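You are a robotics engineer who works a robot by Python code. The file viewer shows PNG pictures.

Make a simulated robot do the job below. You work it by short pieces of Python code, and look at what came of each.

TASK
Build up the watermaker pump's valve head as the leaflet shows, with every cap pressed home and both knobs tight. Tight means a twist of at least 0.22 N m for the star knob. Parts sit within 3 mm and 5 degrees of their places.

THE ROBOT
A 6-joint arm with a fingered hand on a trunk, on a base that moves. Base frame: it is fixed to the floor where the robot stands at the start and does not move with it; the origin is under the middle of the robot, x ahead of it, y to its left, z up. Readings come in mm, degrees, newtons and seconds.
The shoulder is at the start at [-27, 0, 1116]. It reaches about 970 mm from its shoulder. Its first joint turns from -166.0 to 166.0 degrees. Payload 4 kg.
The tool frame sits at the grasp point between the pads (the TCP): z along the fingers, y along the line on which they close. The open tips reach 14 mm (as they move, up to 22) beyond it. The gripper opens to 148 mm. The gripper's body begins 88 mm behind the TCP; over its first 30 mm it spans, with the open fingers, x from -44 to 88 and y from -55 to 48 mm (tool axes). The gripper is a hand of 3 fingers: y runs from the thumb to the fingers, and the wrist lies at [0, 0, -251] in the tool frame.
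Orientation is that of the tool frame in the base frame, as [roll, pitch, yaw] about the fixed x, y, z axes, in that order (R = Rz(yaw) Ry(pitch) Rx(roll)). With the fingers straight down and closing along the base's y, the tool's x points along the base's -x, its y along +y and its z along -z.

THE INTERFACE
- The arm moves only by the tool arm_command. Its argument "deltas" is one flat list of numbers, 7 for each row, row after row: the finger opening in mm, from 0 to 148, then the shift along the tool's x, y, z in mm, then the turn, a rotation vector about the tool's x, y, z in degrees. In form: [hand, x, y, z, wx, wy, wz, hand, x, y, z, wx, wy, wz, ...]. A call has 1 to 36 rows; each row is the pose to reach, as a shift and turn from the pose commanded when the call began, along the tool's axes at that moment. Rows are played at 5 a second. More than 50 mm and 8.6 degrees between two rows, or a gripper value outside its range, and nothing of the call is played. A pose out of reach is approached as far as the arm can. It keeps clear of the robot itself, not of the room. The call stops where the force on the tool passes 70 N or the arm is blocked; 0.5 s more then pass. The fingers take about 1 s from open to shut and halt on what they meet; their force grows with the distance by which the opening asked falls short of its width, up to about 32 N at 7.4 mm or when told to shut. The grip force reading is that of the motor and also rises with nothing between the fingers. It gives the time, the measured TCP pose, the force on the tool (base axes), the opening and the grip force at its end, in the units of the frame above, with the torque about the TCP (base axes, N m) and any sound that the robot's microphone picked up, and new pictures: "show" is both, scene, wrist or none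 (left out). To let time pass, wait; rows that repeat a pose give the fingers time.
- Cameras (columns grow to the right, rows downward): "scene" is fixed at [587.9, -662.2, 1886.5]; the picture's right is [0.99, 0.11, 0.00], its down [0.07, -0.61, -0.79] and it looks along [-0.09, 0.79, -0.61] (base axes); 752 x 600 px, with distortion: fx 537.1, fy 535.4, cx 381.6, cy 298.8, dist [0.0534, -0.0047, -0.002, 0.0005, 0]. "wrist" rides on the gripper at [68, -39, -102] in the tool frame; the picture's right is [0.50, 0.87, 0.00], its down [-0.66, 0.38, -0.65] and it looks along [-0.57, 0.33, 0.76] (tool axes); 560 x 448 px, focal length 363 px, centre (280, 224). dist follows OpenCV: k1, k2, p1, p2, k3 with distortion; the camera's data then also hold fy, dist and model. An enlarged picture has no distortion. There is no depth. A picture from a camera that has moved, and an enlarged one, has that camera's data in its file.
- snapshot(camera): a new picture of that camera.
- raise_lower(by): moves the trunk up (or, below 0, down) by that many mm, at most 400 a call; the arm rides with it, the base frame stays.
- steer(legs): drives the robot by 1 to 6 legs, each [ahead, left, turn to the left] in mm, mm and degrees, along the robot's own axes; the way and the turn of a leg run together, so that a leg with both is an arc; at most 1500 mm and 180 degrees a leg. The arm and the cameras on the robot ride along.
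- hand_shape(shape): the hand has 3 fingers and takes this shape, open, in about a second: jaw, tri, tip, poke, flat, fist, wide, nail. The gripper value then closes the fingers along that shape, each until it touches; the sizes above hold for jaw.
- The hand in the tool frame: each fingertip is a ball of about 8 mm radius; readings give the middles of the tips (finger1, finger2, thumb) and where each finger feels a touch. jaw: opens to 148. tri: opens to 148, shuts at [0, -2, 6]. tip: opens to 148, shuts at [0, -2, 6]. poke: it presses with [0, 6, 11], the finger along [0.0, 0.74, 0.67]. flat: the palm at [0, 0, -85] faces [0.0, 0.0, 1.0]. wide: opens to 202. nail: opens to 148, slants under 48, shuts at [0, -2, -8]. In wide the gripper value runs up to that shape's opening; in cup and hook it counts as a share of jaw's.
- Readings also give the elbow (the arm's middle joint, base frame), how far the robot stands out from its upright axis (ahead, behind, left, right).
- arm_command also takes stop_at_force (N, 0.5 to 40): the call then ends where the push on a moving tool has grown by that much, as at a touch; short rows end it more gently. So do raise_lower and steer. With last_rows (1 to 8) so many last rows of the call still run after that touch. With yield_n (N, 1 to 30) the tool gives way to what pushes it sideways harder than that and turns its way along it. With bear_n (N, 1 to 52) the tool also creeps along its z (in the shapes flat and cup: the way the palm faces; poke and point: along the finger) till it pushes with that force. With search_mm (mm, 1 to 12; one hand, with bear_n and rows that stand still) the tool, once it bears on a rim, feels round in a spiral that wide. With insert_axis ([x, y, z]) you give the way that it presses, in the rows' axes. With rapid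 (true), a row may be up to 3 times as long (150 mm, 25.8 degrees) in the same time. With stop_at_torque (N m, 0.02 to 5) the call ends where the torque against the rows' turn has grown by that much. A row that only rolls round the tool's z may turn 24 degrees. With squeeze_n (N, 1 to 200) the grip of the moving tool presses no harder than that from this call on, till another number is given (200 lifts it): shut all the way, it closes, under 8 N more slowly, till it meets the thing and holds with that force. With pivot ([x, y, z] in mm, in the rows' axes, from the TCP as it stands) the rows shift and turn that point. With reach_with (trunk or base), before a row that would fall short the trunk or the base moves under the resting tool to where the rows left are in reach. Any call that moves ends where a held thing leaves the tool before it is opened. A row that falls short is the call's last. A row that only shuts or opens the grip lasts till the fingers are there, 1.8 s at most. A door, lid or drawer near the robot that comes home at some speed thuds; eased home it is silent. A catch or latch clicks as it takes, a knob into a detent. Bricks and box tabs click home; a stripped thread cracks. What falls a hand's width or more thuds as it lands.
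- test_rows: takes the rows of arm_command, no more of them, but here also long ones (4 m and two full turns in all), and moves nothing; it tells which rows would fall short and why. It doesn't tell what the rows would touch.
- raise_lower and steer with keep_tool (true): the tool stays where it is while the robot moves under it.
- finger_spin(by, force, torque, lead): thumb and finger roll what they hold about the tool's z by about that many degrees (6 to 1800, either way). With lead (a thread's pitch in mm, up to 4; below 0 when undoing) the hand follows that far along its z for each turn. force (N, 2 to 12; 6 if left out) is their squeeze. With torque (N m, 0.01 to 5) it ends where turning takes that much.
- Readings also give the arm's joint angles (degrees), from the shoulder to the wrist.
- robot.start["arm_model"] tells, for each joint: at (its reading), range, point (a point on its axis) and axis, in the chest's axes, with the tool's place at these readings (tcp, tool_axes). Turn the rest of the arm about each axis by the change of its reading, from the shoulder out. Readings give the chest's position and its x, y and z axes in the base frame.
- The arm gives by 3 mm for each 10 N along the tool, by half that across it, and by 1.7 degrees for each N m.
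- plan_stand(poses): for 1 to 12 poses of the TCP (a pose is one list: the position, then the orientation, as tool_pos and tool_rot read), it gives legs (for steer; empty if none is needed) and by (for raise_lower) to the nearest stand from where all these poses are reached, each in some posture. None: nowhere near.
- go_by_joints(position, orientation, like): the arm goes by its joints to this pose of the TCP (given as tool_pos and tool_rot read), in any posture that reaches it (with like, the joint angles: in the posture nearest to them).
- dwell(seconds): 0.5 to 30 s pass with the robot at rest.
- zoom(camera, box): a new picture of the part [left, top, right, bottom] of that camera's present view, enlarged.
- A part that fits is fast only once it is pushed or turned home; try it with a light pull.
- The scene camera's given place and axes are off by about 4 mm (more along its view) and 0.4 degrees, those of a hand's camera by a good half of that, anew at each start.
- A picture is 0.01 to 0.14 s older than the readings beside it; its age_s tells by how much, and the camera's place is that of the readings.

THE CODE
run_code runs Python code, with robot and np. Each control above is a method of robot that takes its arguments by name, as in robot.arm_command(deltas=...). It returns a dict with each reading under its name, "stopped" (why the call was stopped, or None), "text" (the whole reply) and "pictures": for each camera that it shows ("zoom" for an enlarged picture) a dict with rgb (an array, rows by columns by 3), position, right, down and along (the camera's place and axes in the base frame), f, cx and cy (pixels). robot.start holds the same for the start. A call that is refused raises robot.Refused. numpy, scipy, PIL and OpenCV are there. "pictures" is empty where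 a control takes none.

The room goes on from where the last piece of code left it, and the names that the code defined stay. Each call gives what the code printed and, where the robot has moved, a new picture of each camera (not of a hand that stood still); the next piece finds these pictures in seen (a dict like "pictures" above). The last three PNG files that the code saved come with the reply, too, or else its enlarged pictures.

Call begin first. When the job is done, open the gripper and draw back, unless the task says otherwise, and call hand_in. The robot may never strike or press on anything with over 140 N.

Request:
begin()

```text
The code runs in /workdir/runs/start0.
time_s: 0.0
tool_pos: [385.0, -135.9, 1123.5]
tool_rot: [180.0, 0.0, -180.0]
ft_force: [1.4, 0.5, -1.0]
moment: [-0.01, 0.0, 0.0]
opening: 147.8
grip_force: 0.0
shape: jaw
fingertips: [[70.7, 40.4, 6.7], [-70.8, 41.5, 5.7], [0.4, -80.3, 5.6]]
joint angles: [20.2, 2.4, 0.0, 103.7, 3.0, 66.4, -111.2]
elbow: [73.7, -19.8, 1479.9]
trunk travel left (down, up): [-266.0, 51.0]
robot x, y, heading: [-2.5, -0.2, -0.0]
stands out: [468.0, 284.0, 333.0, 260.0]
chest position: [-56.9, 0.2, 1119.6]
chest axes: [[0.99, 0.0, -0.141], [0.0, 1.0, 0.0], [0.141, 0.0, 0.99]]
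at 0 s; pictures: scene, wrist
```

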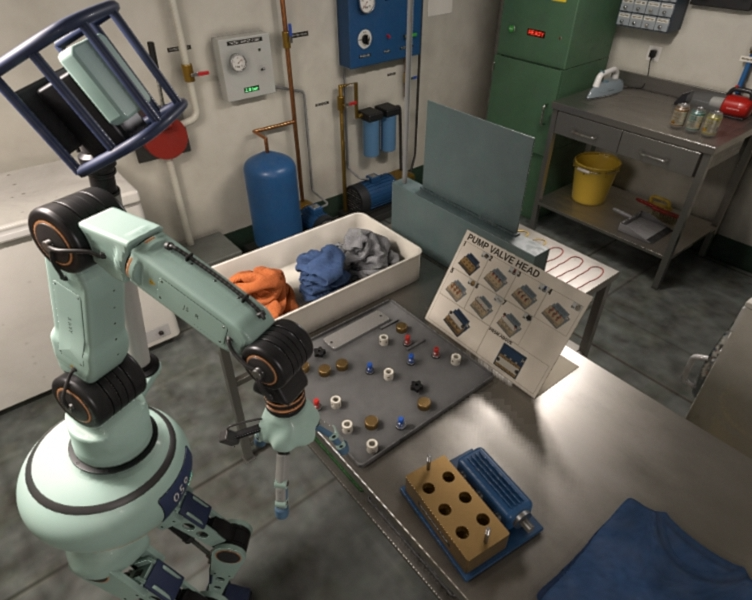

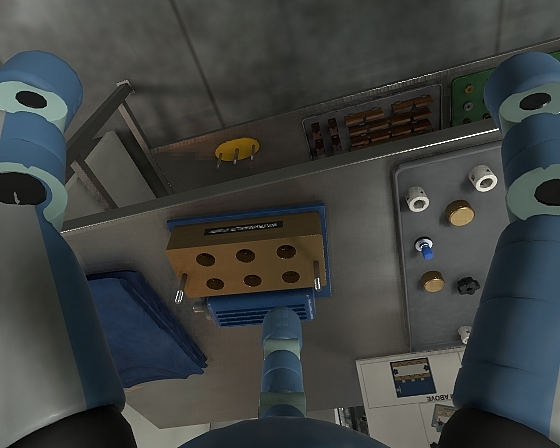

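```python
from PIL import Image
print(robot.start.keys())
print(robot.start['arm_model'])
def save(p,name):
    Image.fromarray(np.asarray(p['rgb']).astype(np.uint8)).save(name)
r=robot.zoom(camera='scene',box=[420,220,600,400]); z1=r['pictures']['zoom']; save(z1,'z1.png'); print(r['text'], z1['rgb'].shape)
r=robot.zoom(camera='scene',box=[290,290,500,470]); z2=r['pictures']['zoom']; save(z2,'z2.png')
r=robot.zoom(camera='scene',box=[390,435,555,590]); z3=r['pictures']['zoom']; save(z3,'z3.png')
print({k:v for k,v in z3.items() if k!='rgb'})
```

```text
dict_keys(['stopped', 'text', 'time_s', 'tool_pos', 'tool_rot', 'ft_force', 'moment', 'opening', 'grip_force', 'shape', 'fingertips', 'joint angles', 'elbow', 'trunk travel left (down, up)', 'robot x, y, heading', 'stands out', 'chest position', 'chest axes', 'pictures', 'arm_model'])
{'at': [20.2, 2.37, 0.0, 103.66, 3.05, 66.37, -111.23], 'range': [[-164.0, 164.0], [-84.0, 118.0], [0.0, 0.0], [2.0, 147.0], [-164.0, 164.0], [-115.0, 115.0], [-172.0, 172.0]], 'point': [[30.0, 0.0, -167.5], [30.0, 0.0, 0.0], [34.4, -1.6, 112.2], [80.2, -18.5, 372.5], [189.8, -58.8, 378.5], [401.8, -136.8, 313.6], [411.7, -136.8, 244.3]], 'axis': [[0.0, 0.0, -1.0], [0.3453, 0.9385, 0.0], [0.0, 0.0, 0.0], [0.3453, 0.9385, 0.0], [0.902, -0.3318, -0.2762], [0.3586, 0.9321, 0.0511], [0.1412, 0.0, -0.99]], 'slides': [False, False, False, False, False, False, False], 'tcp': [437.2, -136.8, 65.4], 'tool_axes': [[-0.99, 0.0, -0.1412], [0.0, 1.0, 0.0], [0.1412, 0.0, -0.99]]}
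3.32 times; it has an f, cx and cy of its own (599, 752, 3)
{'position': array([ 587.9, -662.2, 1886.5]), 'right': array([0.9934, 0.1145, 0.    ]), 'down': array([ 0.0699, -0.607 , -0.7916]), 'along': array([-0.0906,  0.7864, -0.611 ]), 'f': 2102.7, 'cx': 23.2, 'cy': -531.4, 'age_s': 0.038}
at 0 s; pictures: z1.png, z2.png, z3.png
```

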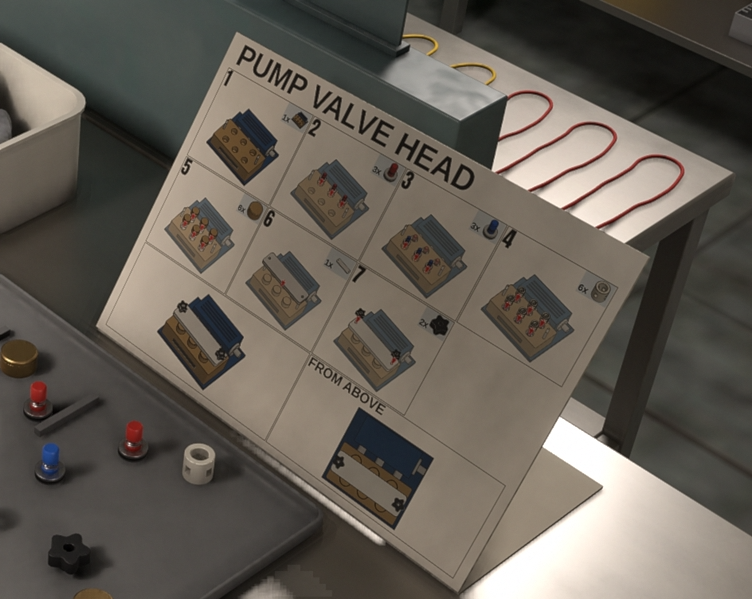

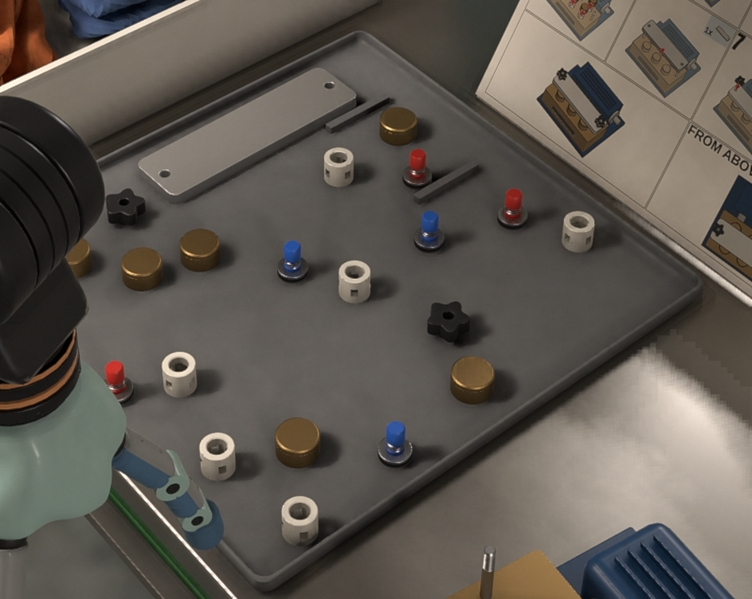

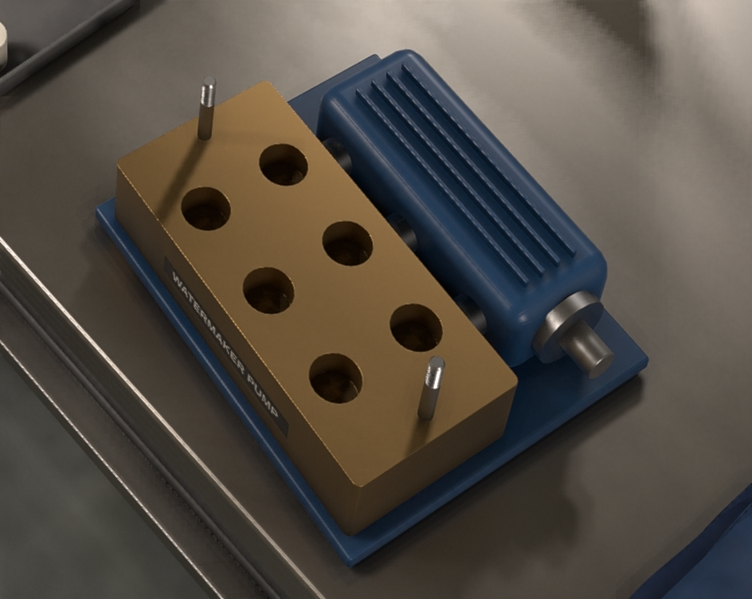

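```python
def Z(cam,box,name):
    r=robot.zoom(camera=cam,box=box); z=r['pictures']['zoom']; save(z,name); return z
Z('scene',[455,230,535,294],'z1.png');Z('scene',[505,255,585,319],'z2.png');Z('scene',[445,262,535,334],'z3.png')
```

```text
at 0 s; pictures: z1.png, z2.png, z3.png
```

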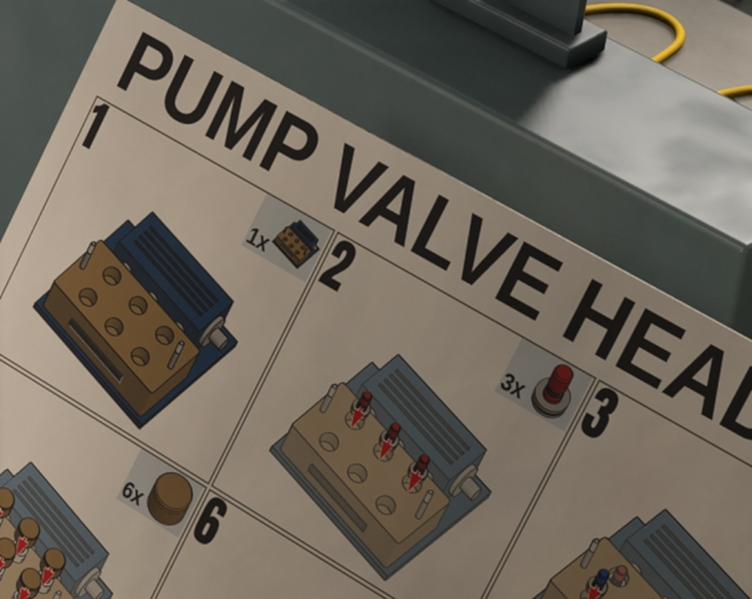

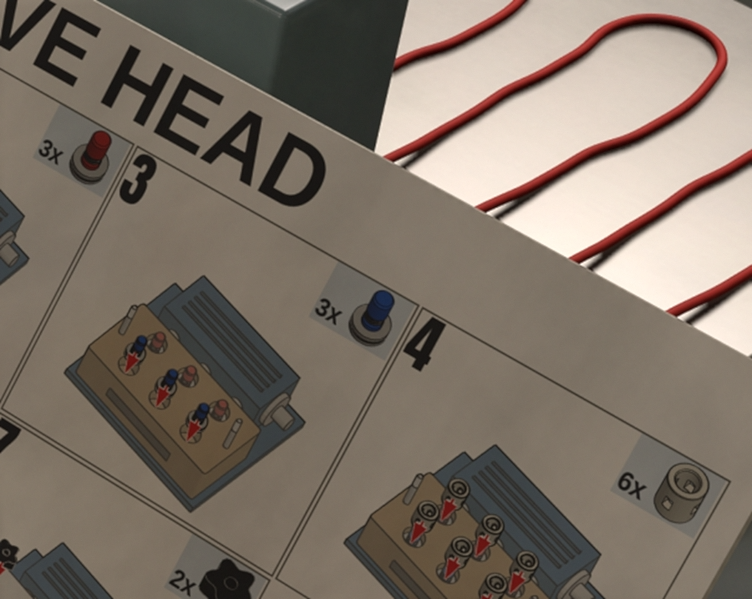

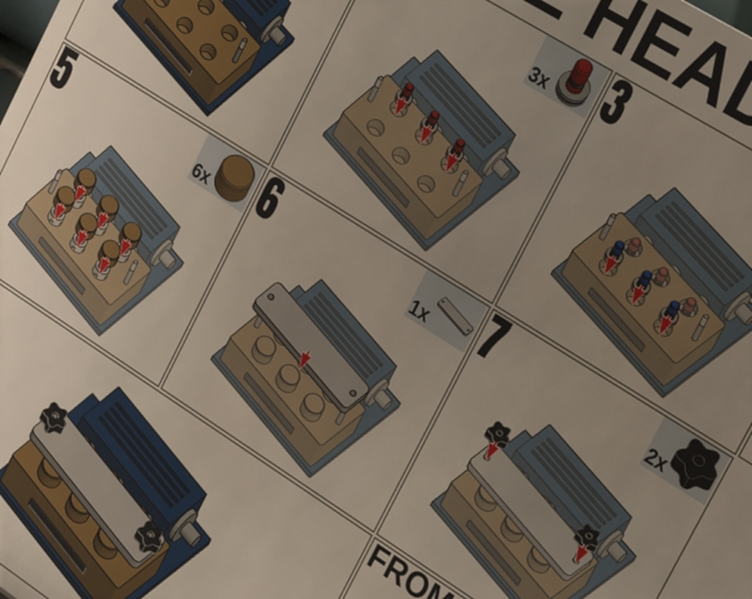

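```python
Z('scene',[440,300,550,388],'z1.png');Z('scene',[355,315,445,387],'z2.png');Z('scene',[310,380,440,470],'z3.png')
```

```text
at 0 s; pictures: z1.png, z2.png, z3.png
```

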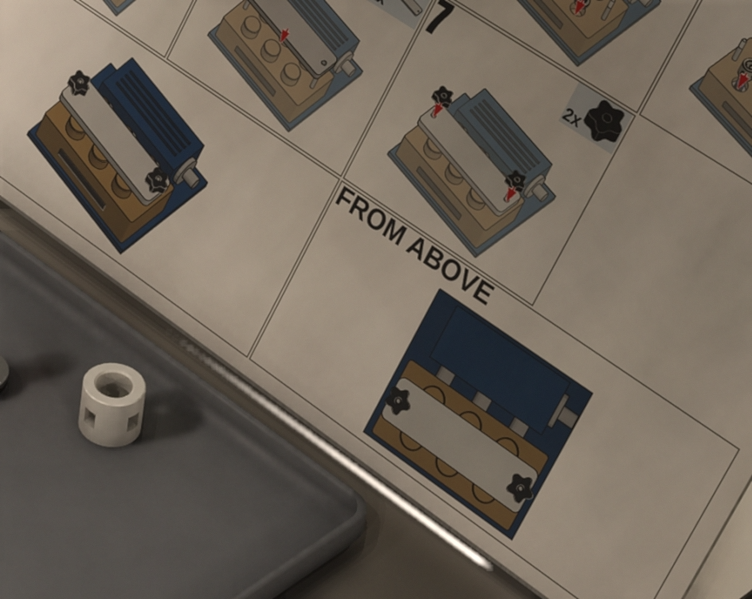

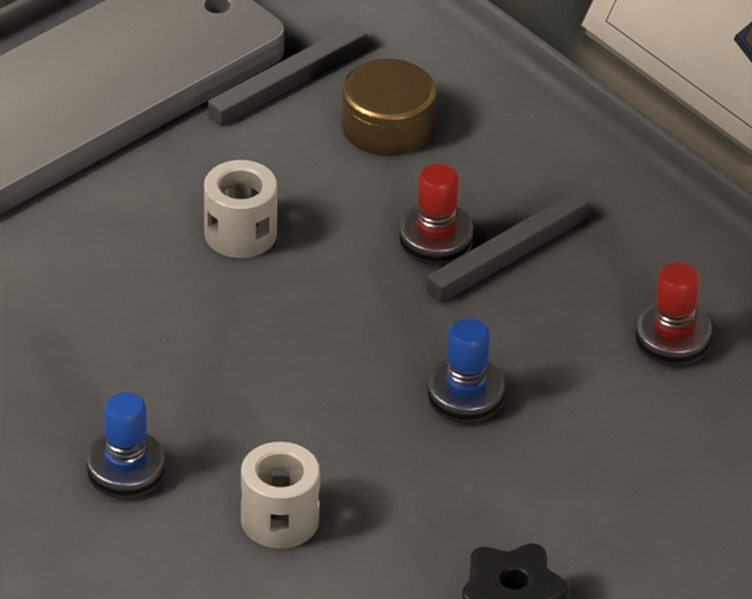

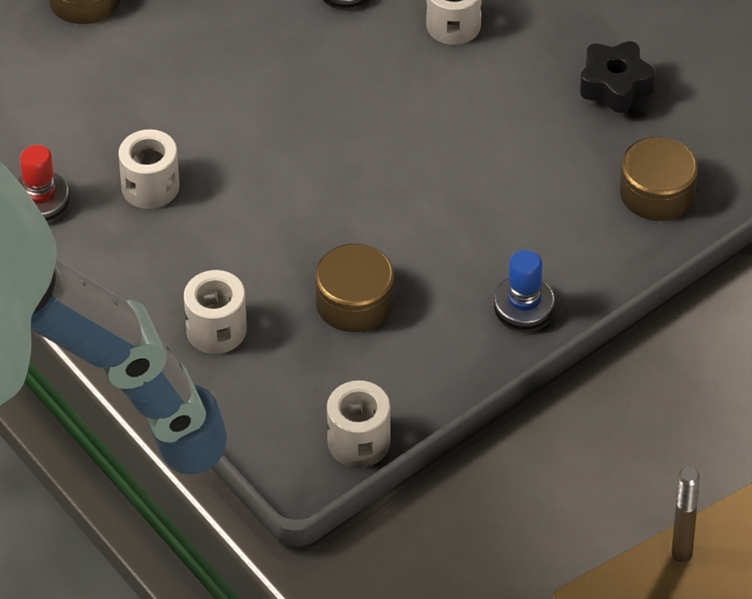

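```python
zw1=Z('wrist',[155,185,345,337],'z1.png');zw2=Z('wrist',[380,150,560,300],'z2.png');zw3=Z('wrist',[345,320,505,448],'z3.png')
print({k:v for k,v in zw1.items() if k!='rgb'})
print({k:v for k,v in robot.start['pictures']['wrist'].items() if k!='rgb'})
print({k:v for k,v in robot.start['pictures']['scene'].items() if k!='rgb'})
```

```text
{'position': array([ 317.7, -176.1, 1225.2]), 'right': array([-0.5   ,  0.866 ,  0.0012]), 'down': array([0.6558, 0.3776, 0.6538]), 'along': array([ 0.5658,  0.3277, -0.7566]), 'f': 1070.6, 'cx': 368.4, 'cy': 114.9, 'age_s': 0.048}
{'position': array([ 317.7, -176.1, 1225.2]), 'right': array([-0.5   ,  0.866 ,  0.0012]), 'down': array([0.6558, 0.3776, 0.6538]), 'along': array([ 0.5658,  0.3277, -0.7566]), 'f': 363.2, 'cx': 280.0, 'cy': 224.0, 'age_s': 0.048}
{'position': array([ 587.9, -662.2, 1886.5]), 'right': array([0.9934, 0.1145, 0.    ]), 'down': array([ 0.0699, -0.607 , -0.7916]), 'along': array([-0.0906,  0.7864, -0.611 ]), 'f': 537.1, 'cx': 381.6, 'cy': 298.8, 'fy': 535.4, 'dist': array([ 0.0534, -0.0047, -0.002 ,  0.0005,  0.    ]), 'model': 'radial', 'age_s': 0.038}
at 0 s; pictures: z1.png, z2.png, z3.png
```

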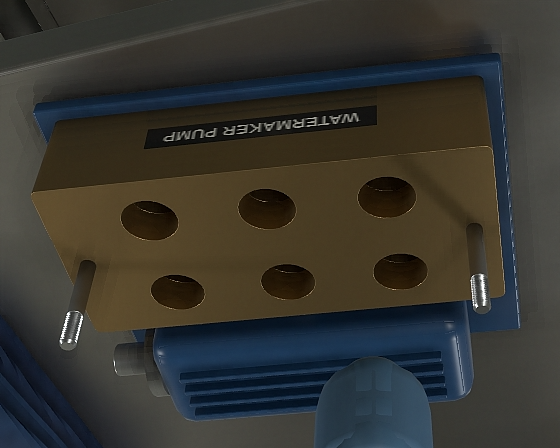

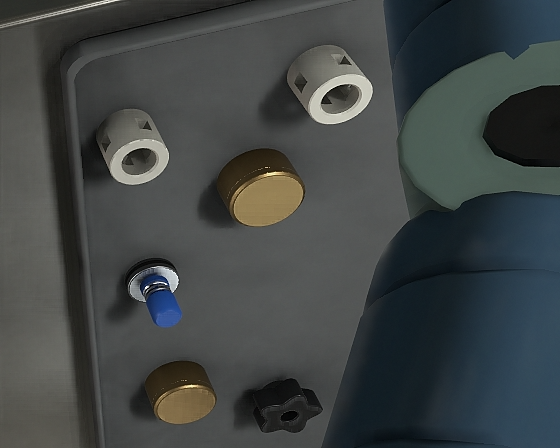

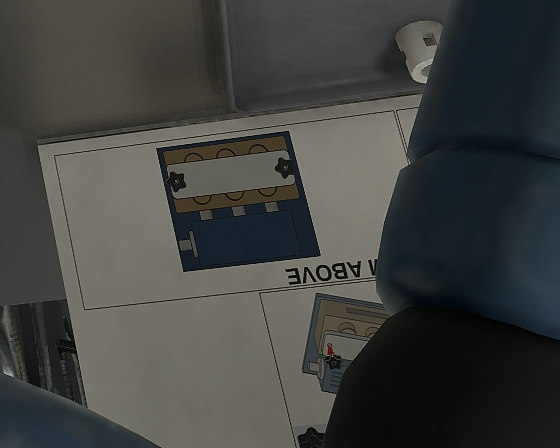

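```python
import cv2
from scipy.spatial.transform import Rotation as Rot
np.set_printoptions(precision=2,suppress=True,linewidth=160)
def ray(p,u,v):
    if 'dist' in p and p.get('dist') is not None:
        K=np.array([[p['f'],0,p['cx']],[0,p.get('fy',p['f']),p['cy']],[0,0,1.]])
        x,y=cv2.undistortPoints(np.array([[[u,v]]],float),K,np.array(p['dist'],float))[0,0]
    else:
        x=(u-p['cx'])/p['f']; y=(v-p['cy'])/p['f']
    d=np.array(p['along'])+x*np.array(p['right'])+y*np.array(p['down'])
    return np.array(p['position'],float), d/np.linalg.norm(d)
def onz(p,u,v,z):
    o,d=ray(p,u,v); return o+d*(z-o[2])/d[2]
def tri(obs):
    A=np.zeros((3,3));b=np.zeros(3);rs=[]
    for p,u,v in obs:
        o,d=ray(p,u,v);M=np.eye(3)-np.outer(d,d);A+=M;b+=M@o;rs.append((o,M))
    X=np.linalg.solve(A,b)
    return X,[round(float(np.linalg.norm(M@(X-o))),2) for o,M in rs]
def proj(p,X):
    X=np.asarray(X,float);d=X-np.array(p['position']);z=d@np.array(p['along'])
    return np.stack([p['cx']+p['f']*(d@np.array(p['right']))/z,p['cy']+p['f']*(d@np.array(p['down']))/z],-1)
sp=z3
pairs={'F1':((205,208),(386,197)),'F2':((268,290),(267,209)),'F3':((335,378),(149,220)),'B1':((283,164),(400,272)),'B2':((347,243),(288,282)),'B3':((416,327),(177,291)),
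'S1top':((209,82),(482,308)),'S2top':((436,362),(68,344)),'S1base':((205,136),(474,228)),'S2base':((426,416),(87,265)),'cFL':((118,161),(493,147)),'cFR':((358,487),(32,193))}
for k,(a,b) in pairs.items():
    print(k,*tri([(sp,*a),(zw1,*b)]))
pairs={'cage':((300,507),(139,161)),'cage2':((217,443),(340,99)),'cap':((297,434),(267,199)),'blue':((396,427),(167,318)),'cap2':((472,371),(185,405)),'knob':((448,315),(290,414))}
for k,(a,b) in pairs.items():
    print(k,*tri([(z2,*a),(zw2,*b)]))
```

```text
F1 [610.83   0.15 882.12] [3.47, 3.47]
F2 [646.03 -42.5  880.15] [3.86, 3.86]
F3 [680.96 -86.23 878.89] [3.91, 3.91]
B1 [651.82  32.2  882.04] [3.4, 3.4]
B2 [686.81 -10.73 880.35] [3.69, 3.69]
B3 [722.01 -54.23 878.84] [3.42, 3.42]
S1top [607.83  45.55 929.83] [3.13, 3.13]
S2top [724.95 -99.36 925.88] [3.66, 3.66]
S1base [608.46  45.82 881.66] [3.74, 3.74]
S2base [ 725.97 -100.21  878.07] [4.18, 4.18]
cFL [561.91  24.73 881.3 ] [3.83, 3.83]
cFR [ 692.53 -139.12  876.92] [4.38, 4.38]
cage [475.38 120.12 855.  ] [1.6, 1.6]
cage2 [409.11 163.83 860.94] [1.05, 1.05]
cap [464.18 186.9  852.11] [1.89, 1.89]
blue [536.21 193.74 861.82] [1.98, 1.98]
cap2 [588.4  264.92 848.72] [1.68, 1.68]
knob [566.44 321.54 847.58] [1.56, 1.56]
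at 0 s; pictures: none, as the robot has not moved
```

```python
S0=robot.start['pictures']['scene']
for k,(u,v,z) in {'bar_h1':(165,174,845),'bar_h2':(330,85,845),'knob1':(125,203,850),'capA':(398,118,850),'capB':(199,242,850),'capC':(141,262,850),'cageX':(578,220,857),'red3':(114,366,862),'trayc1':(268,590,835),'trayc2':(700,285,835),'trayc3':(358,33,835)}.items():
    print(k,onz(z2,u,v,z))
print('edge',onz(S0,310,445,830),onz(S0,440,590,830),onz(S0,220,335,830))
print('leaflet',onz(S0,425,319,830),onz(S0,533,398,830))
poses=[[610,0,900,180,0,180],[725,-100,900,180,0,180],[475,120,850,180,0,180],[620,400,850,180,0,180],[430,540,850,180,0,180],[300,300,850,180,0,180]]
r=robot.plan_stand(poses=poses); print(r['text'])
for p in poses:
    print(p,robot.plan_stand(poses=[p])['text'])
```

```text
bar_h1 [313.91 458.91 845.  ]
bar_h2 [441.46 595.25 845.  ]
knob1 [288.54 414.   850.  ]
capA [507.73 550.17 850.  ]
capB [358.55 375.14 850.  ]
capC [315.75 347.03 850.  ]
cageX [667.43 429.57 857.  ]
red3 [320.45 224.97 862.  ]
trayc1 [460.53  62.23 835.  ]
trayc2 [768.02 387.88 835.  ]
trayc3 [457.71 688.43 835.  ]
edge [327.7  112.32 830.  ] [ 642.32 -180.39  830.  ] [-21.89 468.54 830.  ]
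leaflet [575.17 611.71 830.  ] [868.04 323.77 830.  ]
legs: [[225.0, 0.0, 0.0]]
by: 0.0
[610, 0, 900, 180, 0, 180] legs: [[75.0, 0.0, 0.0]]
by: 0.0
[725, -100, 900, 180, 0, 180] legs: [[225.0, 0.0, 0.0]]
by: 0.0
[475, 120, 850, 180, 0, 180] legs: []
by: 0.0
[620, 400, 850, 180, 0, 180] legs: [[150.0, 150.0, 0.0]]
by: 0.0
[430, 540, 850, 180, 0, 180] legs: [[150.0, 75.0, 0.0]]
by: 0.0
[300, 300, 850, 180, 0, 180] legs: []
by: 0.0
at 0 s; pictures: scene, wrist
```

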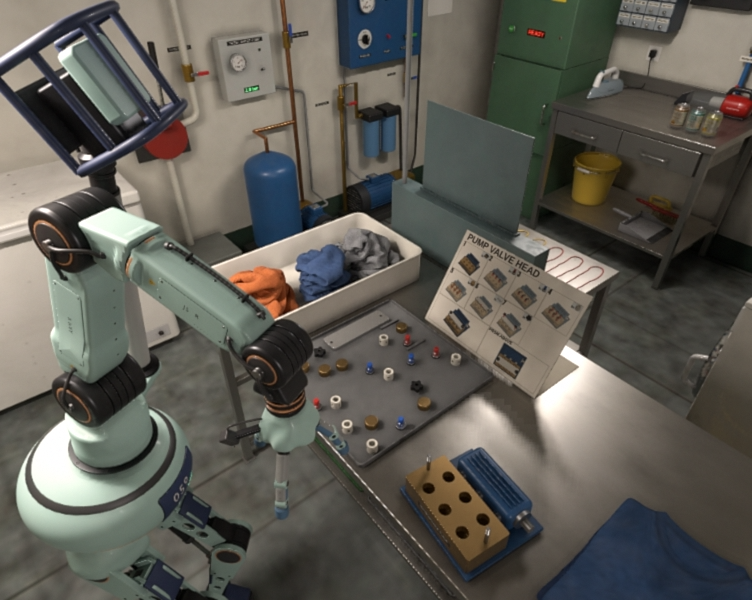

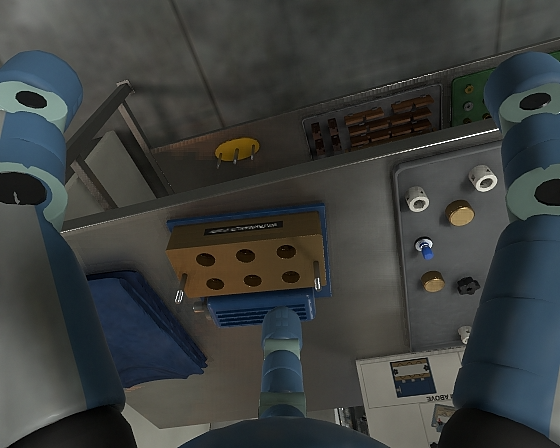

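```python
Z('scene',[0,300,376,600],'z1.png')
for z in [0,300,600,800,1116,1500]:
    print(z,proj(S0,[0,0,z]))
def Rm(rpy): return Rot.from_euler('xyz',rpy,degrees=True).as_matrix()
last=robot.start
def rel(pos,R,st=None):
    st=st or last
    R0=Rm(st['tool_rot']);p0=np.array(st['tool_pos'])
    return list(R0.T@(np.array(pos)-p0))+list(Rot.from_matrix(R0.T@R).as_rotvec(degrees=True))
RD=Rm([180,0,180])
for p in [[610,0,900],[650,0,900],[690,0,900],[725,-100,900],[667,430,850],[508,550,850],[378,527,850]]:
    print(p,robot.test_rows(deltas=[148]+rel(p,RD))['text'])
```

```text
0 [223.52 625.51]
300 [204.74 581.67]
600 [180.91 526.01]
800 [161.1  479.74]
1116 [120.35 384.59]
1500 [ 44.69 207.91]
[610, 0, 900] every row is in reach
fingertips at the last pose, as now bent (base frame): [[539.0, 40.0, 894.0], [681.0, 40.0, 894.0], [610.0, -83.0, 894.0]]
[650, 0, 900] every row is in reach
fingertips at the last pose, as now bent (base frame): [[579.0, 40.0, 894.0], [721.0, 40.0, 894.0], [650.0, -83.0, 894.0]]
[690, 0, 900] every row is in reach
fingertips at the last pose, as now bent (base frame): [[619.0, 40.0, 894.0], [761.0, 40.0, 894.0], [690.0, -83.0, 894.0]]
[725, -100, 900] would fall short: row 1 (row 1: the arm is stretched; short by 45.0 mm and 0.0 degrees; no clear posture reaches the last pose from here; it does with the base 100.0 mm ahead and 0.0 to the left; it does with the tool turned by [0.0, -30.0, 0.0] degrees about the base axes; with reach_with the robot looks for a place from which the rows are in reach)
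fingertips at the last pose, as now bent (base frame): [[654.0, -60.0, 894.0], [796.0, -60.0, 894.0], [725.0, -183.0, 894.0]]
[667, 430, 850] would fall short: row 1 (row 1: the arm is stretched; short by 122.0 mm and 0.0 degrees; no clear posture reaches the last pose from here; it does with the base 200.0 mm ahead and 0.0 to the left; with reach_with the robot looks for a place from which the rows are in reach)
fingertips at the last pose, as now bent (base frame): [[596.0, 470.0, 844.0], [738.0, 470.0, 844.0], [667.0, 347.0, 844.0]]
[508, 550, 850] would fall short: row 1 (row 1: the arm is stretched; short by 59.0 mm and 0.0 degrees; no clear posture reaches the last pose from here; it does with the base 71.0 mm ahead and 71.0 to the left; it does with the tool turned by [21.0, -21.0, 0.0] degrees about the base axes; with reach_with the robot looks for a place from which the rows are in reach)
fingertips at the last pose, as now bent (base frame): [[437.0, 590.0, 844.0], [579.0, 590.0, 844.0], [508.0, 467.0, 844.0]]
[378, 527, 850] every row is in reach
fingertips at the last pose, as now bent (base frame): [[307.0, 567.0, 844.0], [449.0, 567.0, 844.0], [378.0, 444.0, 844.0]]
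at 0 s; pictures: scene, wrist, z1.png
```

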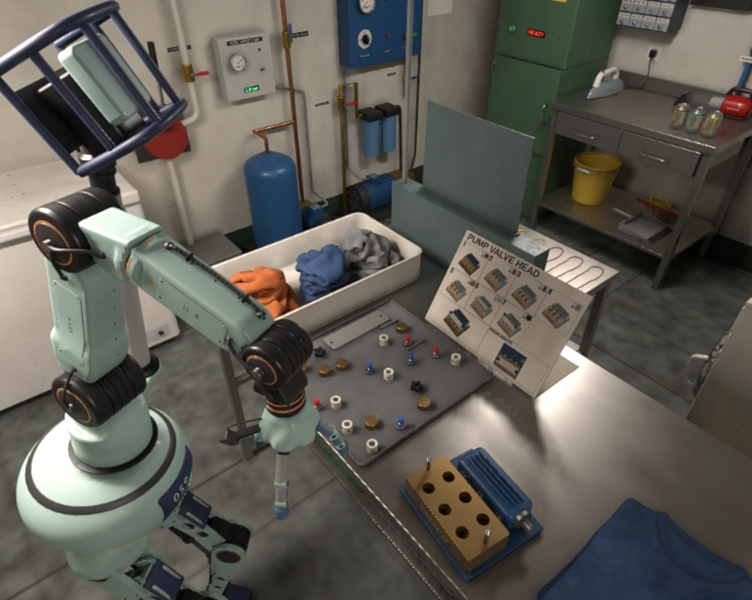

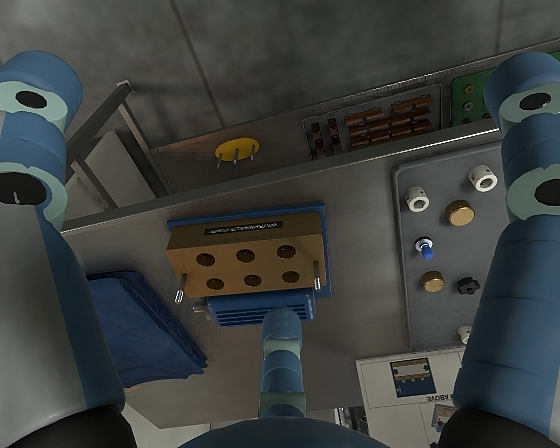

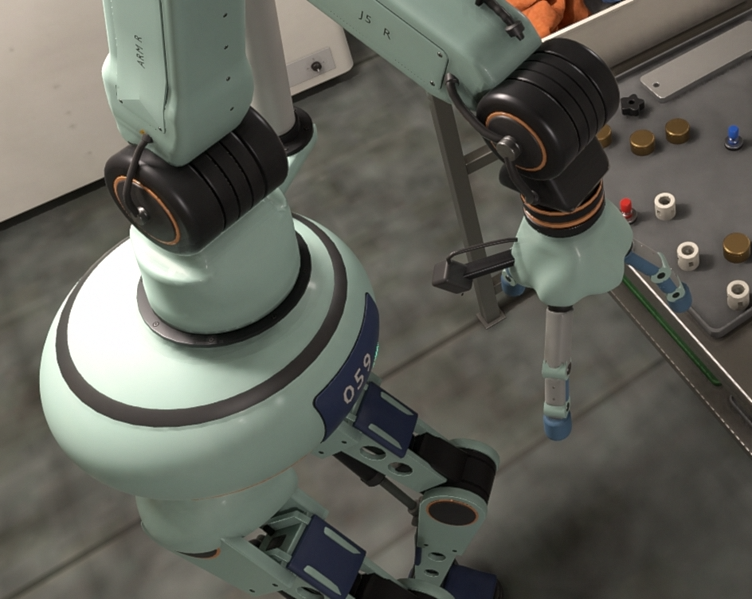

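```python
W0=robot.start['pictures']['wrist']
nrm=np.array([0.70,0.714])
for z in [820,830,840]:
    a=onz(W0,70,218,z);b=onz(W0,490,119,z);d=(b-a)[:2];d/=np.linalg.norm(d);n=np.array([d[1],-d[0]])
    print(z,a,b,n,n@a[:2])
for z in [850,900,950]:
    print(z,[onz(S0,u,v,z) for u,v in [(190,465),(180,440),(20,490),(110,550),(170,515)]])
print(onz(S0,245,545,400),onz(S0,245,545,300),onz(S0,252,595,50))
```

```text
820 [ 762.98 -270.66  820.  ] [355.06 132.33 820.  ] [0.7  0.71] 343.67093747013195
830 [ 751.99 -268.33  830.  ] [354.13 124.72 830.  ] [0.7  0.71] 337.6080585563826
840 [ 741. -266.  840.] [353.21 117.11 840.  ] [0.7  0.71] 331.54517964263334
850 [array([ 78.43,  15.86, 850.  ]), array([ 28.18,  78.9 , 850.  ]), array([-251.11,  -78.97,  850.  ]), array([   2.83, -183.8 ,  850.  ]), array([  85.93, -103.14,  850.  ])]
900 [array([103.01, -16.85, 900.  ]), array([ 55.18,  43.15, 900.  ]), array([-210.64, -107.11,  900.  ]), array([  31.06, -206.87,  900.  ]), array([ 110.14, -130.11,  900.  ])]
950 [array([127.59, -49.56, 950.  ]), array([ 82.19,   7.4 , 950.  ]), array([-170.16, -135.24,  950.  ]), array([  59.28, -229.95,  950.  ]), array([ 134.36, -157.08,  950.  ])]
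[115.54  74.8  400.  ] [ 83.77 124.38 300.  ] [79.54 92.03 50.  ]
at 0 s; pictures: none, as the robot has not moved
```

```python
r=robot.steer(legs=[[0,0,30],[147,-88,0]]); last=r; print(r['text'])
```

```text
time_s: 3.5
tool_pos: [572.4, 69.4, 1123.5]
tool_rot: [-180.0, 0.0, -150.3]
ft_force: [0.2, 0.3, 0.5]
moment: [-0.01, 0.02, -0.03]
opening: 147.8
grip_force: 0.1
shape: jaw
fingertips: [[70.7, 40.4, 6.7], [-70.8, 41.5, 5.7], [0.4, -80.3, 5.6]]
joint angles: [20.2, 2.4, 0.0, 103.7, 3.0, 66.4, -111.2]
elbow: [244.2, 18.0, 1476.7]
trunk travel left (down, up): [-266.0, 51.0]
robot x, y, heading: [168.3, 0.4, 29.6]
stands out: [468.0, 284.0, 333.0, 260.0]
chest position: [121.9, -30.3, 1120.2]
chest axes: [[0.8598, 0.4909, -0.1407], [-0.4959, 0.8684, -0.0001], [0.1221, 0.0699, 0.9901]]
at 3 s; pictures: scene, wrist
```

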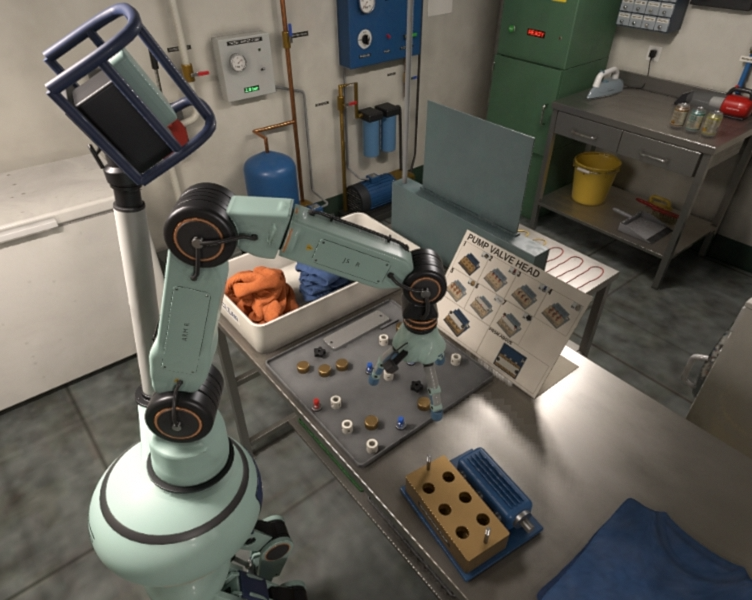

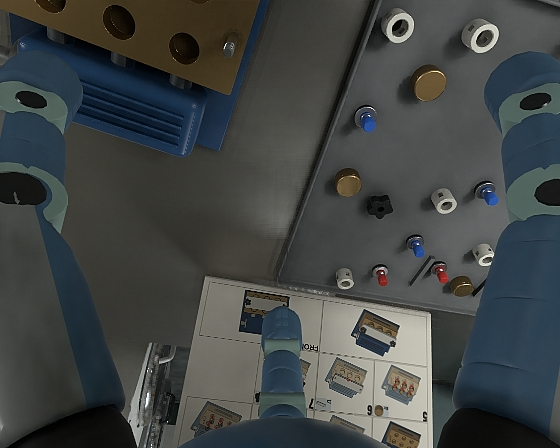

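```python
ims=[]
for sh in ['tri','tip','nail','jaw']:
    r=robot.hand_shape(shape=sh)
    print(sh,r['opening'],r['fingertips'])
    for g in [60,40,30,20,10,0]:
        r=robot.arm_command(deltas=[g,0,0,0,0,0,0]*3,show='wrist' if g==20 else 'none')
        print('  ',g,r['opening'],r['grip_force'],r['fingertips'])
        if g==20: ims.append(r['pictures']['wrist']['rgb'])
last=r
Image.fromarray(np.vstack([np.hstack(ims[:2]),np.hstack(ims[2:])]).astype(np.uint8)).save('z1.png')
print(r['text'])
```

```text
tri 147.8 [[70.7, 40.4, 6.7], [-70.8, 41.5, 5.7], [0.4, -80.3, 5.6]]
   60 59.7 0.1 [[32.2, 19.4, 5.5], [-31.4, 19.3, 6.0], [0.2, -38.5, 5.5]]
   40 39.9 0.0 [[23.6, 14.5, 6.4], [-24.1, 13.2, 4.6], [0.3, -27.7, 6.7]]
   30 31.0 0.0 [[20.7, 10.8, 5.5], [-19.6, 11.3, 4.9], [-0.5, -23.3, 6.4]]
   20 20.4 0.1 [[14.4, 8.9, 5.4], [-14.0, 9.5, 5.1], [-0.1, -17.3, 6.3]]
   10 10.6 0.1 [[10.6, 6.0, 4.9], [-10.9, 5.5, 5.6], [0.2, -12.9, 5.9]]
   0 0.2 32.4 [[5.1, 3.0, 4.2], [-5.0, 3.4, 5.9], [-0.3, -4.6, 4.7]]
tip 140.2 [[65.1, 36.5, 8.9], [-65.9, 37.3, 7.8], [-0.4, -75.8, 7.1]]
   60 59.7 0.1 [[33.5, 19.1, 5.8], [-32.1, 19.2, 6.4], [-0.2, -38.2, 6.9]]
   40 39.7 0.0 [[22.9, 14.4, 4.9], [-22.9, 13.4, 6.3], [-0.5, -28.2, 5.9]]
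   30 31.0 0.2 [[19.5, 11.5, 5.7], [-19.2, 11.7, 5.4], [0.2, -23.2, 6.6]]
   20 19.2 0.0 [[13.3, 8.1, 6.5], [-15.2, 8.2, 6.3], [-0.5, -16.8, 5.3]]
   10 8.7 0.1 [[10.7, 6.4, 5.8], [-10.8, 5.6, 6.1], [0.7, -13.1, 4.6]]
   0 0.0 31.5 [[5.5, 2.4, 5.9], [-4.1, 2.8, 6.5], [0.1, -4.9, 4.4]]
nail 141.2 [[66.5, 38.1, 7.6], [-66.9, 39.5, 7.5], [-0.1, -76.6, 8.4]]
   60 59.8 0.1 [[32.6, 18.8, -1.2], [-31.6, 19.6, -1.6], [0.1, -37.7, -1.7]]
   40 39.4 0.0 [[24.3, 13.9, -7.6], [-24.4, 14.3, -8.2], [-1.1, -27.9, -8.7]]
   30 27.8 0.1 [[19.4, 11.3, -8.2], [-18.9, 11.7, -7.8], [0.0, -23.0, -7.6]]
   20 19.1 0.1 [[14.8, 9.6, -7.6], [-15.4, 8.6, -7.6], [0.0, -19.1, -8.3]]
   10 10.2 0.1 [[11.1, 5.4, -7.4], [-10.8, 5.9, -7.7], [0.5, -13.1, -7.6]]
   0 0.0 31.7 [[5.3, 4.0, -7.9], [-5.1, 4.4, -9.2], [0.2, -4.5, -9.3]]
jaw 145.9 [[68.2, 39.3, 6.2], [-67.5, 39.3, 6.9], [0.3, -76.8, 8.0]]
   60 60.3 0.1 [[31.6, 18.7, 5.6], [-32.7, 19.5, 6.4], [0.6, -38.5, 5.9]]
   40 38.3 0.1 [[23.4, 13.8, 5.6], [-24.1, 13.7, 5.7], [0.4, -28.1, 6.0]]
   30 29.7 0.1 [[20.2, 11.3, 6.1], [-19.2, 10.9, 6.0], [0.0, -22.9, 5.7]]
   20 19.3 0.0 [[14.8, 9.3, 5.4], [-15.0, 8.7, 6.7], [0.0, -18.6, 5.9]]
   10 10.6 0.1 [[9.9, 6.6, 5.2], [-9.9, 6.2, 5.6], [0.3, -12.0, 4.8]]
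   0 0.0 32.1 [[5.0, 3.5, 5.7], [-4.8, 3.3, 6.8], [-0.4, -5.0, 5.4]]
time_s: 43.9
tool_pos: [575.0, 69.3, 1123.7]
tool_rot: [-180.0, 0.0, -150.3]
ft_force: [-0.1, -0.3, -0.6]
mean force: [0.24, -0.06, 0.02]
moment: [-0.01, 0.0, 0.02]
opening: 0.0
grip_force: 32.1
shape: jaw
fingertips: [[5.0, 3.5, 5.7], [-4.8, 3.3, 6.8], [-0.4, -5.0, 5.4]]
joint angles: [20.2, 2.4, 0.0, 103.7, 3.1, 66.4, -111.2]
elbow: [244.2, 18.0, 1476.7]
joints allow a turn about the tool's z of: [280.0, -60.0]
trunk travel left (down, up): [-266.0, 51.0]
robot x, y, heading: [168.5, 0.4, 29.6]
stands out: [437.0, 284.0, 333.0, 260.0]
chest position: [120.9, -30.4, 1119.5]
chest axes: [[0.8597, 0.4909, -0.141], [-0.4959, 0.8684, 0.0], [0.1224, 0.0699, 0.99]]
at 44 s; pictures: scene, wrist, z1.png
```

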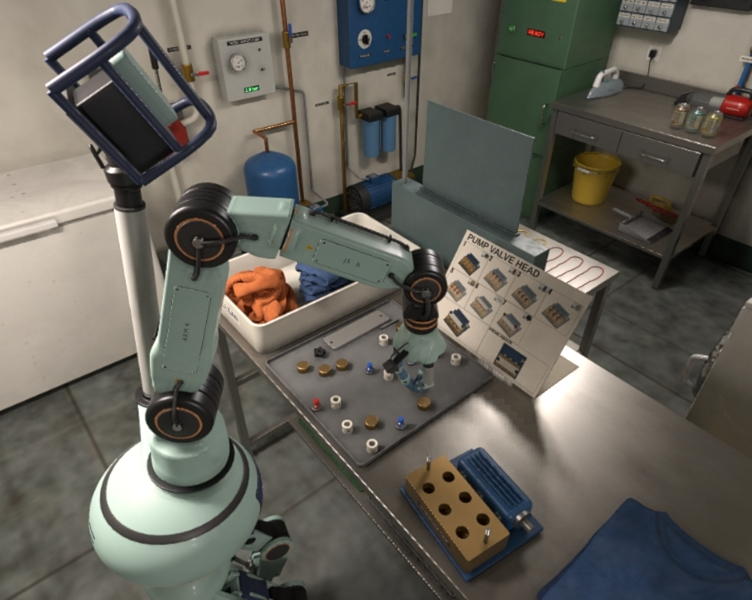

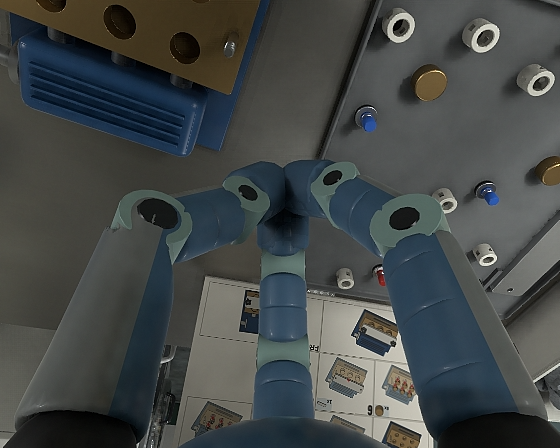

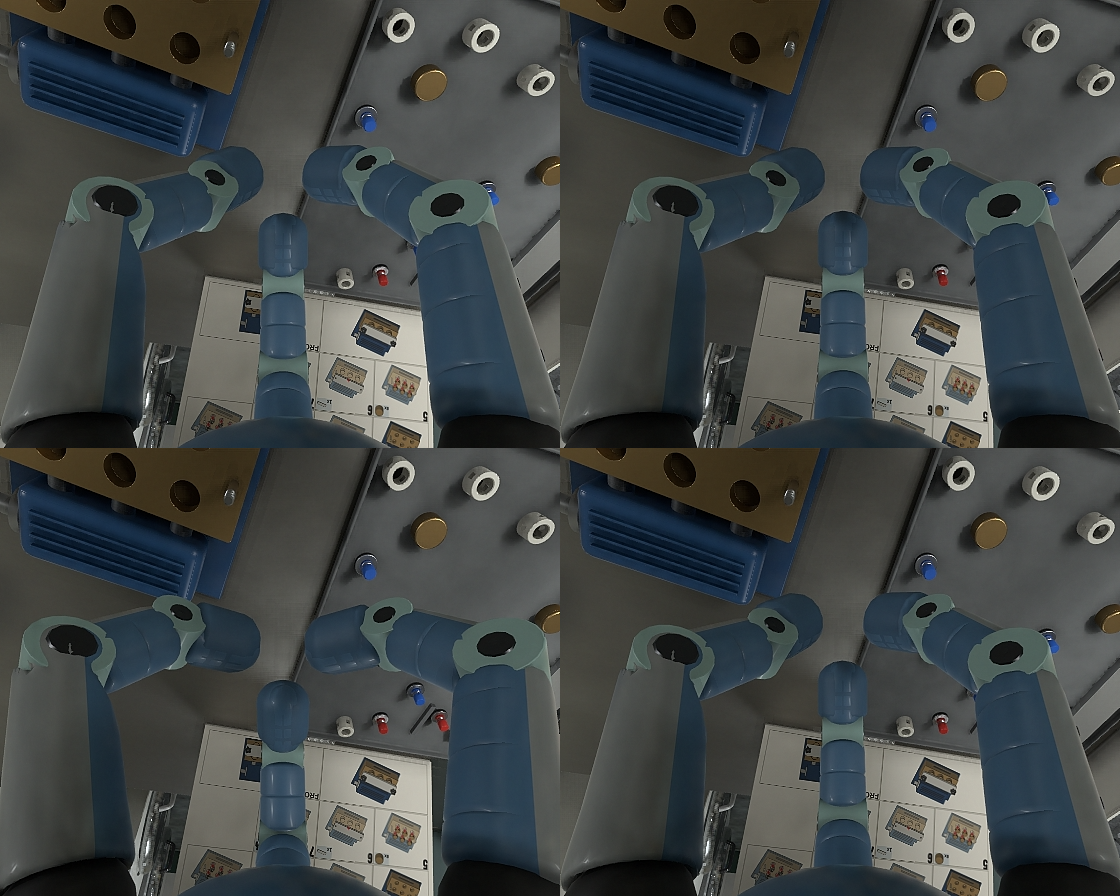

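```python
def gray(p): return cv2.cvtColor(np.asarray(p['rgb']).astype(np.uint8),cv2.COLOR_RGB2GRAY).astype(np.float32)
r=robot.hand_shape(shape='tip')
ref=None
for i in range(10):
    if i%2: r=robot.arm_command(deltas=[148,0,0,0,0,0,0]*2,show='wrist')
    else: r=robot.arm_command(deltas=[148,0,0,-10,0,0,0,148,0,0,0,0,0,0,148,0,0,0,0,0,0,148,0,0,0,0,0,0],show='wrist')
    p=r['pictures']['wrist']; g=gray(p)[0:160,90:470]
    if ref is None: ref=g
    sh=cv2.phaseCorrelate(ref,g)[0]
    print(r['time_s'],r['tool_pos'],r['tool_rot'],p['position'],np.round(sh,2),r['robot x, y, heading'],r['chest position'])
for i in range(3):
    r=robot.dwell(seconds=1); p=robot.snapshot(camera='wrist')['pictures']['wrist']; g=gray(p)[0:160,90:470]
    print(r['time_s'],r['tool_pos'],r['tool_rot'],p['position'],np.round(cv2.phaseCorrelate(ref,g)[0],2))
last=r
```

```text
46.0 [572.4, 70.5, 1122.6] [-180.0, 0.0, -150.3] [ 534.3    1.1 1224.3] [0. 0.] [168.6, 0.4, 29.6] [120.9, -30.4, 1119.5]
46.5 [572.4, 70.5, 1122.7] [-180.0, 0.0, -150.3] [ 534.3    1.1 1224.4] [-0.09  0.02] [168.5, 0.4, 29.6] [120.9, -30.4, 1119.5]
47.4 [572.2, 69.2, 1123.6] [-180.0, 0.0, -150.3] [ 533.5    2.1 1225.5] [ 0.59 -0.53] [168.6, 0.4, 29.6] [121.0, -30.4, 1119.5]
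47.9 [572.1, 69.2, 1123.7] [-180.0, 0.0, -150.3] [ 533.4    2.1 1225.6] [ 0.49 -0.53] [168.5, 0.4, 29.6] [120.9, -30.4, 1119.5]
48.8 [573.5, 69.6, 1124.1] [-180.0, 0.0, -150.3] [ 534.5    1.  1226.2] [ 1.25 -1.11] [168.6, 0.4, 29.6] [120.9, -30.4, 1119.5]
49.3 [573.5, 69.6, 1124.2] [-180.0, 0.0, -150.3] [ 534.4    1.  1226.2] [ 1.14 -1.03] [168.5, 0.4, 29.6] [120.9, -30.4, 1119.5]
50.2 [573.8, 70.2, 1122.8] [-180.0, 0.0, -150.3] [ 534.8    1.3 1224.7] [1.66 0.14] [168.5, 0.4, 29.6] [120.9, -30.4, 1119.5]
50.7 [573.8, 70.2, 1122.9] [-180.0, 0.0, -150.3] [ 534.8    1.4 1224.8] [1.69 0.11] [168.5, 0.4, 29.6] [120.9, -30.4, 1119.5]
51.6 [573.1, 68.6, 1122.2] [-180.0, 0.0, -150.3] [ 534.5    0.6 1223.8] [1.68 0.71] [168.5, 0.4, 29.6] [120.9, -30.4, 1119.5]
52.1 [573.2, 68.7, 1122.2] [-180.0, 0.0, -150.3] [ 534.5    0.6 1223.9] [1.69 0.68] [168.5, 0.4, 29.6] [120.9, -30.4, 1119.5]
53.1 [573.2, 68.7, 1122.2] [-180.0, 0.0, -150.3] [ 534.5    0.6 1223.9] [1.69 0.7 ]
54.1 [573.2, 68.7, 1122.2] [-180.0, 0.0, -150.3] [ 534.5    0.6 1223.9] [1.7  0.69]
55.1 [573.2, 68.7, 1122.2] [-180.0, 0.0, -150.3] [ 534.5    0.6 1223.9] [1.7  0.67]
at 55 s; pictures: scene, wrist
```

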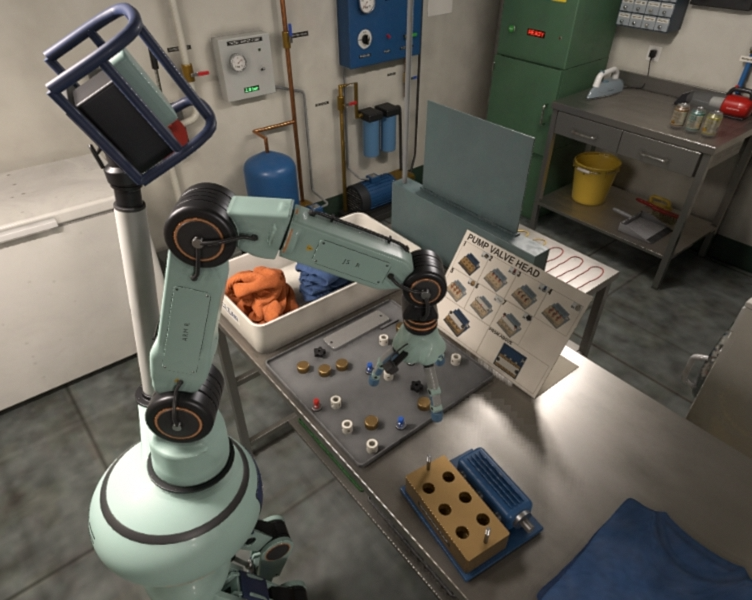

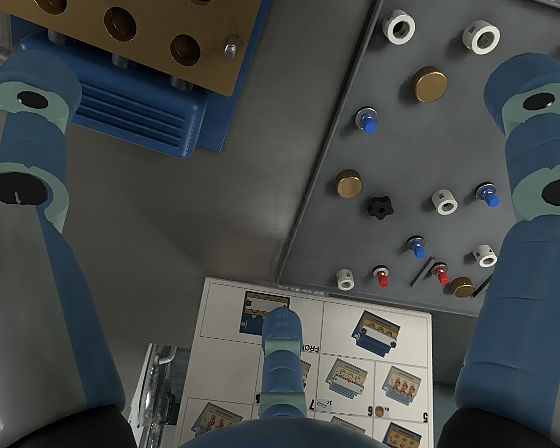

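```python
import pickle
def RY(yaw): return Rm([180,0,yaw])
G=[148]
def cur(): return np.array(last['tool_pos']),Rm(last['tool_rot'])
def yaw_now(): return last['tool_rot'][2]
def rows_to(pos,yaw,g,step=40,astep=8,dyaw=None,hold=1):
    p0,R0=cur()
    d=R0.T@(np.array(pos,float)-p0)
    y0=yaw_now()
    if dyaw is None:
        dyaw=unw(yaw)-unw(y0)
    # tilt correction + roll
    Rt=RY(y0); tilt=Rot.from_matrix(R0.T@Rt).as_rotvec(degrees=True)
    n=int(max(1,np.ceil(np.linalg.norm(d)/step),np.ceil((abs(dyaw)+np.linalg.norm(tilt))/astep)))
    rows=[]
    for i in range(1,n+1):
        s=i/n
        Rr=Rot.from_rotvec(tilt*s,degrees=True)*Rot.from_rotvec([0,0,-dyaw*s],degrees=True)
        rows.append([g]+list(d*s)+list(Rr.as_rotvec(degrees=True)))
    rows+= [rows[-1]]*hold
    return rows
def unw(y):  # yaw in [-70,290)
    return (y+70)%360-70
def cmd(rows,**kw):
    global last
    r=robot.arm_command(deltas=[float(x) for row in rows for x in row],**kw); last=r
    G[0]=rows[-1][0]
    if r['stopped']: print('STOPPED:',r['stopped'])
    return r
def goto(pos,yaw=None,g=None,step=40,**kw):
    if yaw is None: yaw=yaw_now()
    if g is None: g=G[0]
    while True:
        rows=rows_to(pos,yaw,g,step)
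        if len(rows)<=21 or (len(rows)<=36 and abs(unw(yaw)-unw(yaw_now()))<170): return cmd(rows,**kw)
        r=cmd(rows[:18],**kw)
        if r['stopped']: return r
def snap():
    return robot.snapshot(camera='wrist')['pictures']['wrist']
def st(r=None):
    r=r or last
    print({k:r.get(k) for k in ['time_s','tool_pos','tool_rot','ft_force','mean force','moment','opening','grip_force']})
def az(a): return np.array([np.cos(np.radians(a)),np.sin(np.radians(a)),0])
views=[]
PC=np.array([666,-27,880.])
for yaw in [190,130,70,10]:
    a=az(yaw+29.8)
    r=goto(PC+a*35+[0,0,100],yaw); st()
    p=snap(); views.append((r,p))
    print(r['joint angles'])
Image.fromarray(np.vstack([np.hstack([v[1]['rgb'] for v in views[:2]]),np.hstack([v[1]['rgb'] for v in views[2:]])]).astype(np.uint8)).save('z1.png')
```

```text
{'time_s': 56.7, 'tool_pos': [640.8, -47.0, 980.0], 'tool_rot': [180.0, -0.2, -169.6], 'ft_force': [-0.9, 0.2, 0.4], 'mean force': None, 'moment': [-0.04, -0.02, 0.03], 'opening': 147.5, 'grip_force': 0.0}
[34.7, 21.3, 0.0, 102.9, 6.0, 49.4, -108.9]
{'time_s': 58.7, 'tool_pos': [632.3, -15.3, 981.8], 'tool_rot': [179.9, 0.3, 129.5], 'ft_force': [-0.1, -0.4, 0.0], 'mean force': None, 'moment': [-0.02, -0.01, 0.0], 'opening': 147.5, 'grip_force': 0.1}
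[31.0, 19.3, 0.0, 105.5, 5.5, 48.0, -44.2]
{'time_s': 60.7, 'tool_pos': [659.4, 6.7, 978.6], 'tool_rot': [-179.9, -0.3, 69.8], 'ft_force': [0.7, -0.1, -0.6], 'mean force': None, 'moment': [0.0, -0.03, -0.01], 'opening': 147.5, 'grip_force': 0.0}
[28.5, 23.2, 0.0, 99.0, 5.5, 50.9, 18.1]
{'time_s': 62.6, 'tool_pos': [693.9, -4.7, 981.6], 'tool_rot': [-180.0, 0.3, 10.4], 'ft_force': [-0.5, -0.5, -0.2], 'mean force': None, 'moment': [0.02, -0.02, 0.02], 'opening': 147.5, 'grip_force': 0.1}
[29.7, 27.6, 0.0, 90.8, 4.8, 55.0, 77.1]
at 63 s; pictures: scene, wrist, z1.png
```

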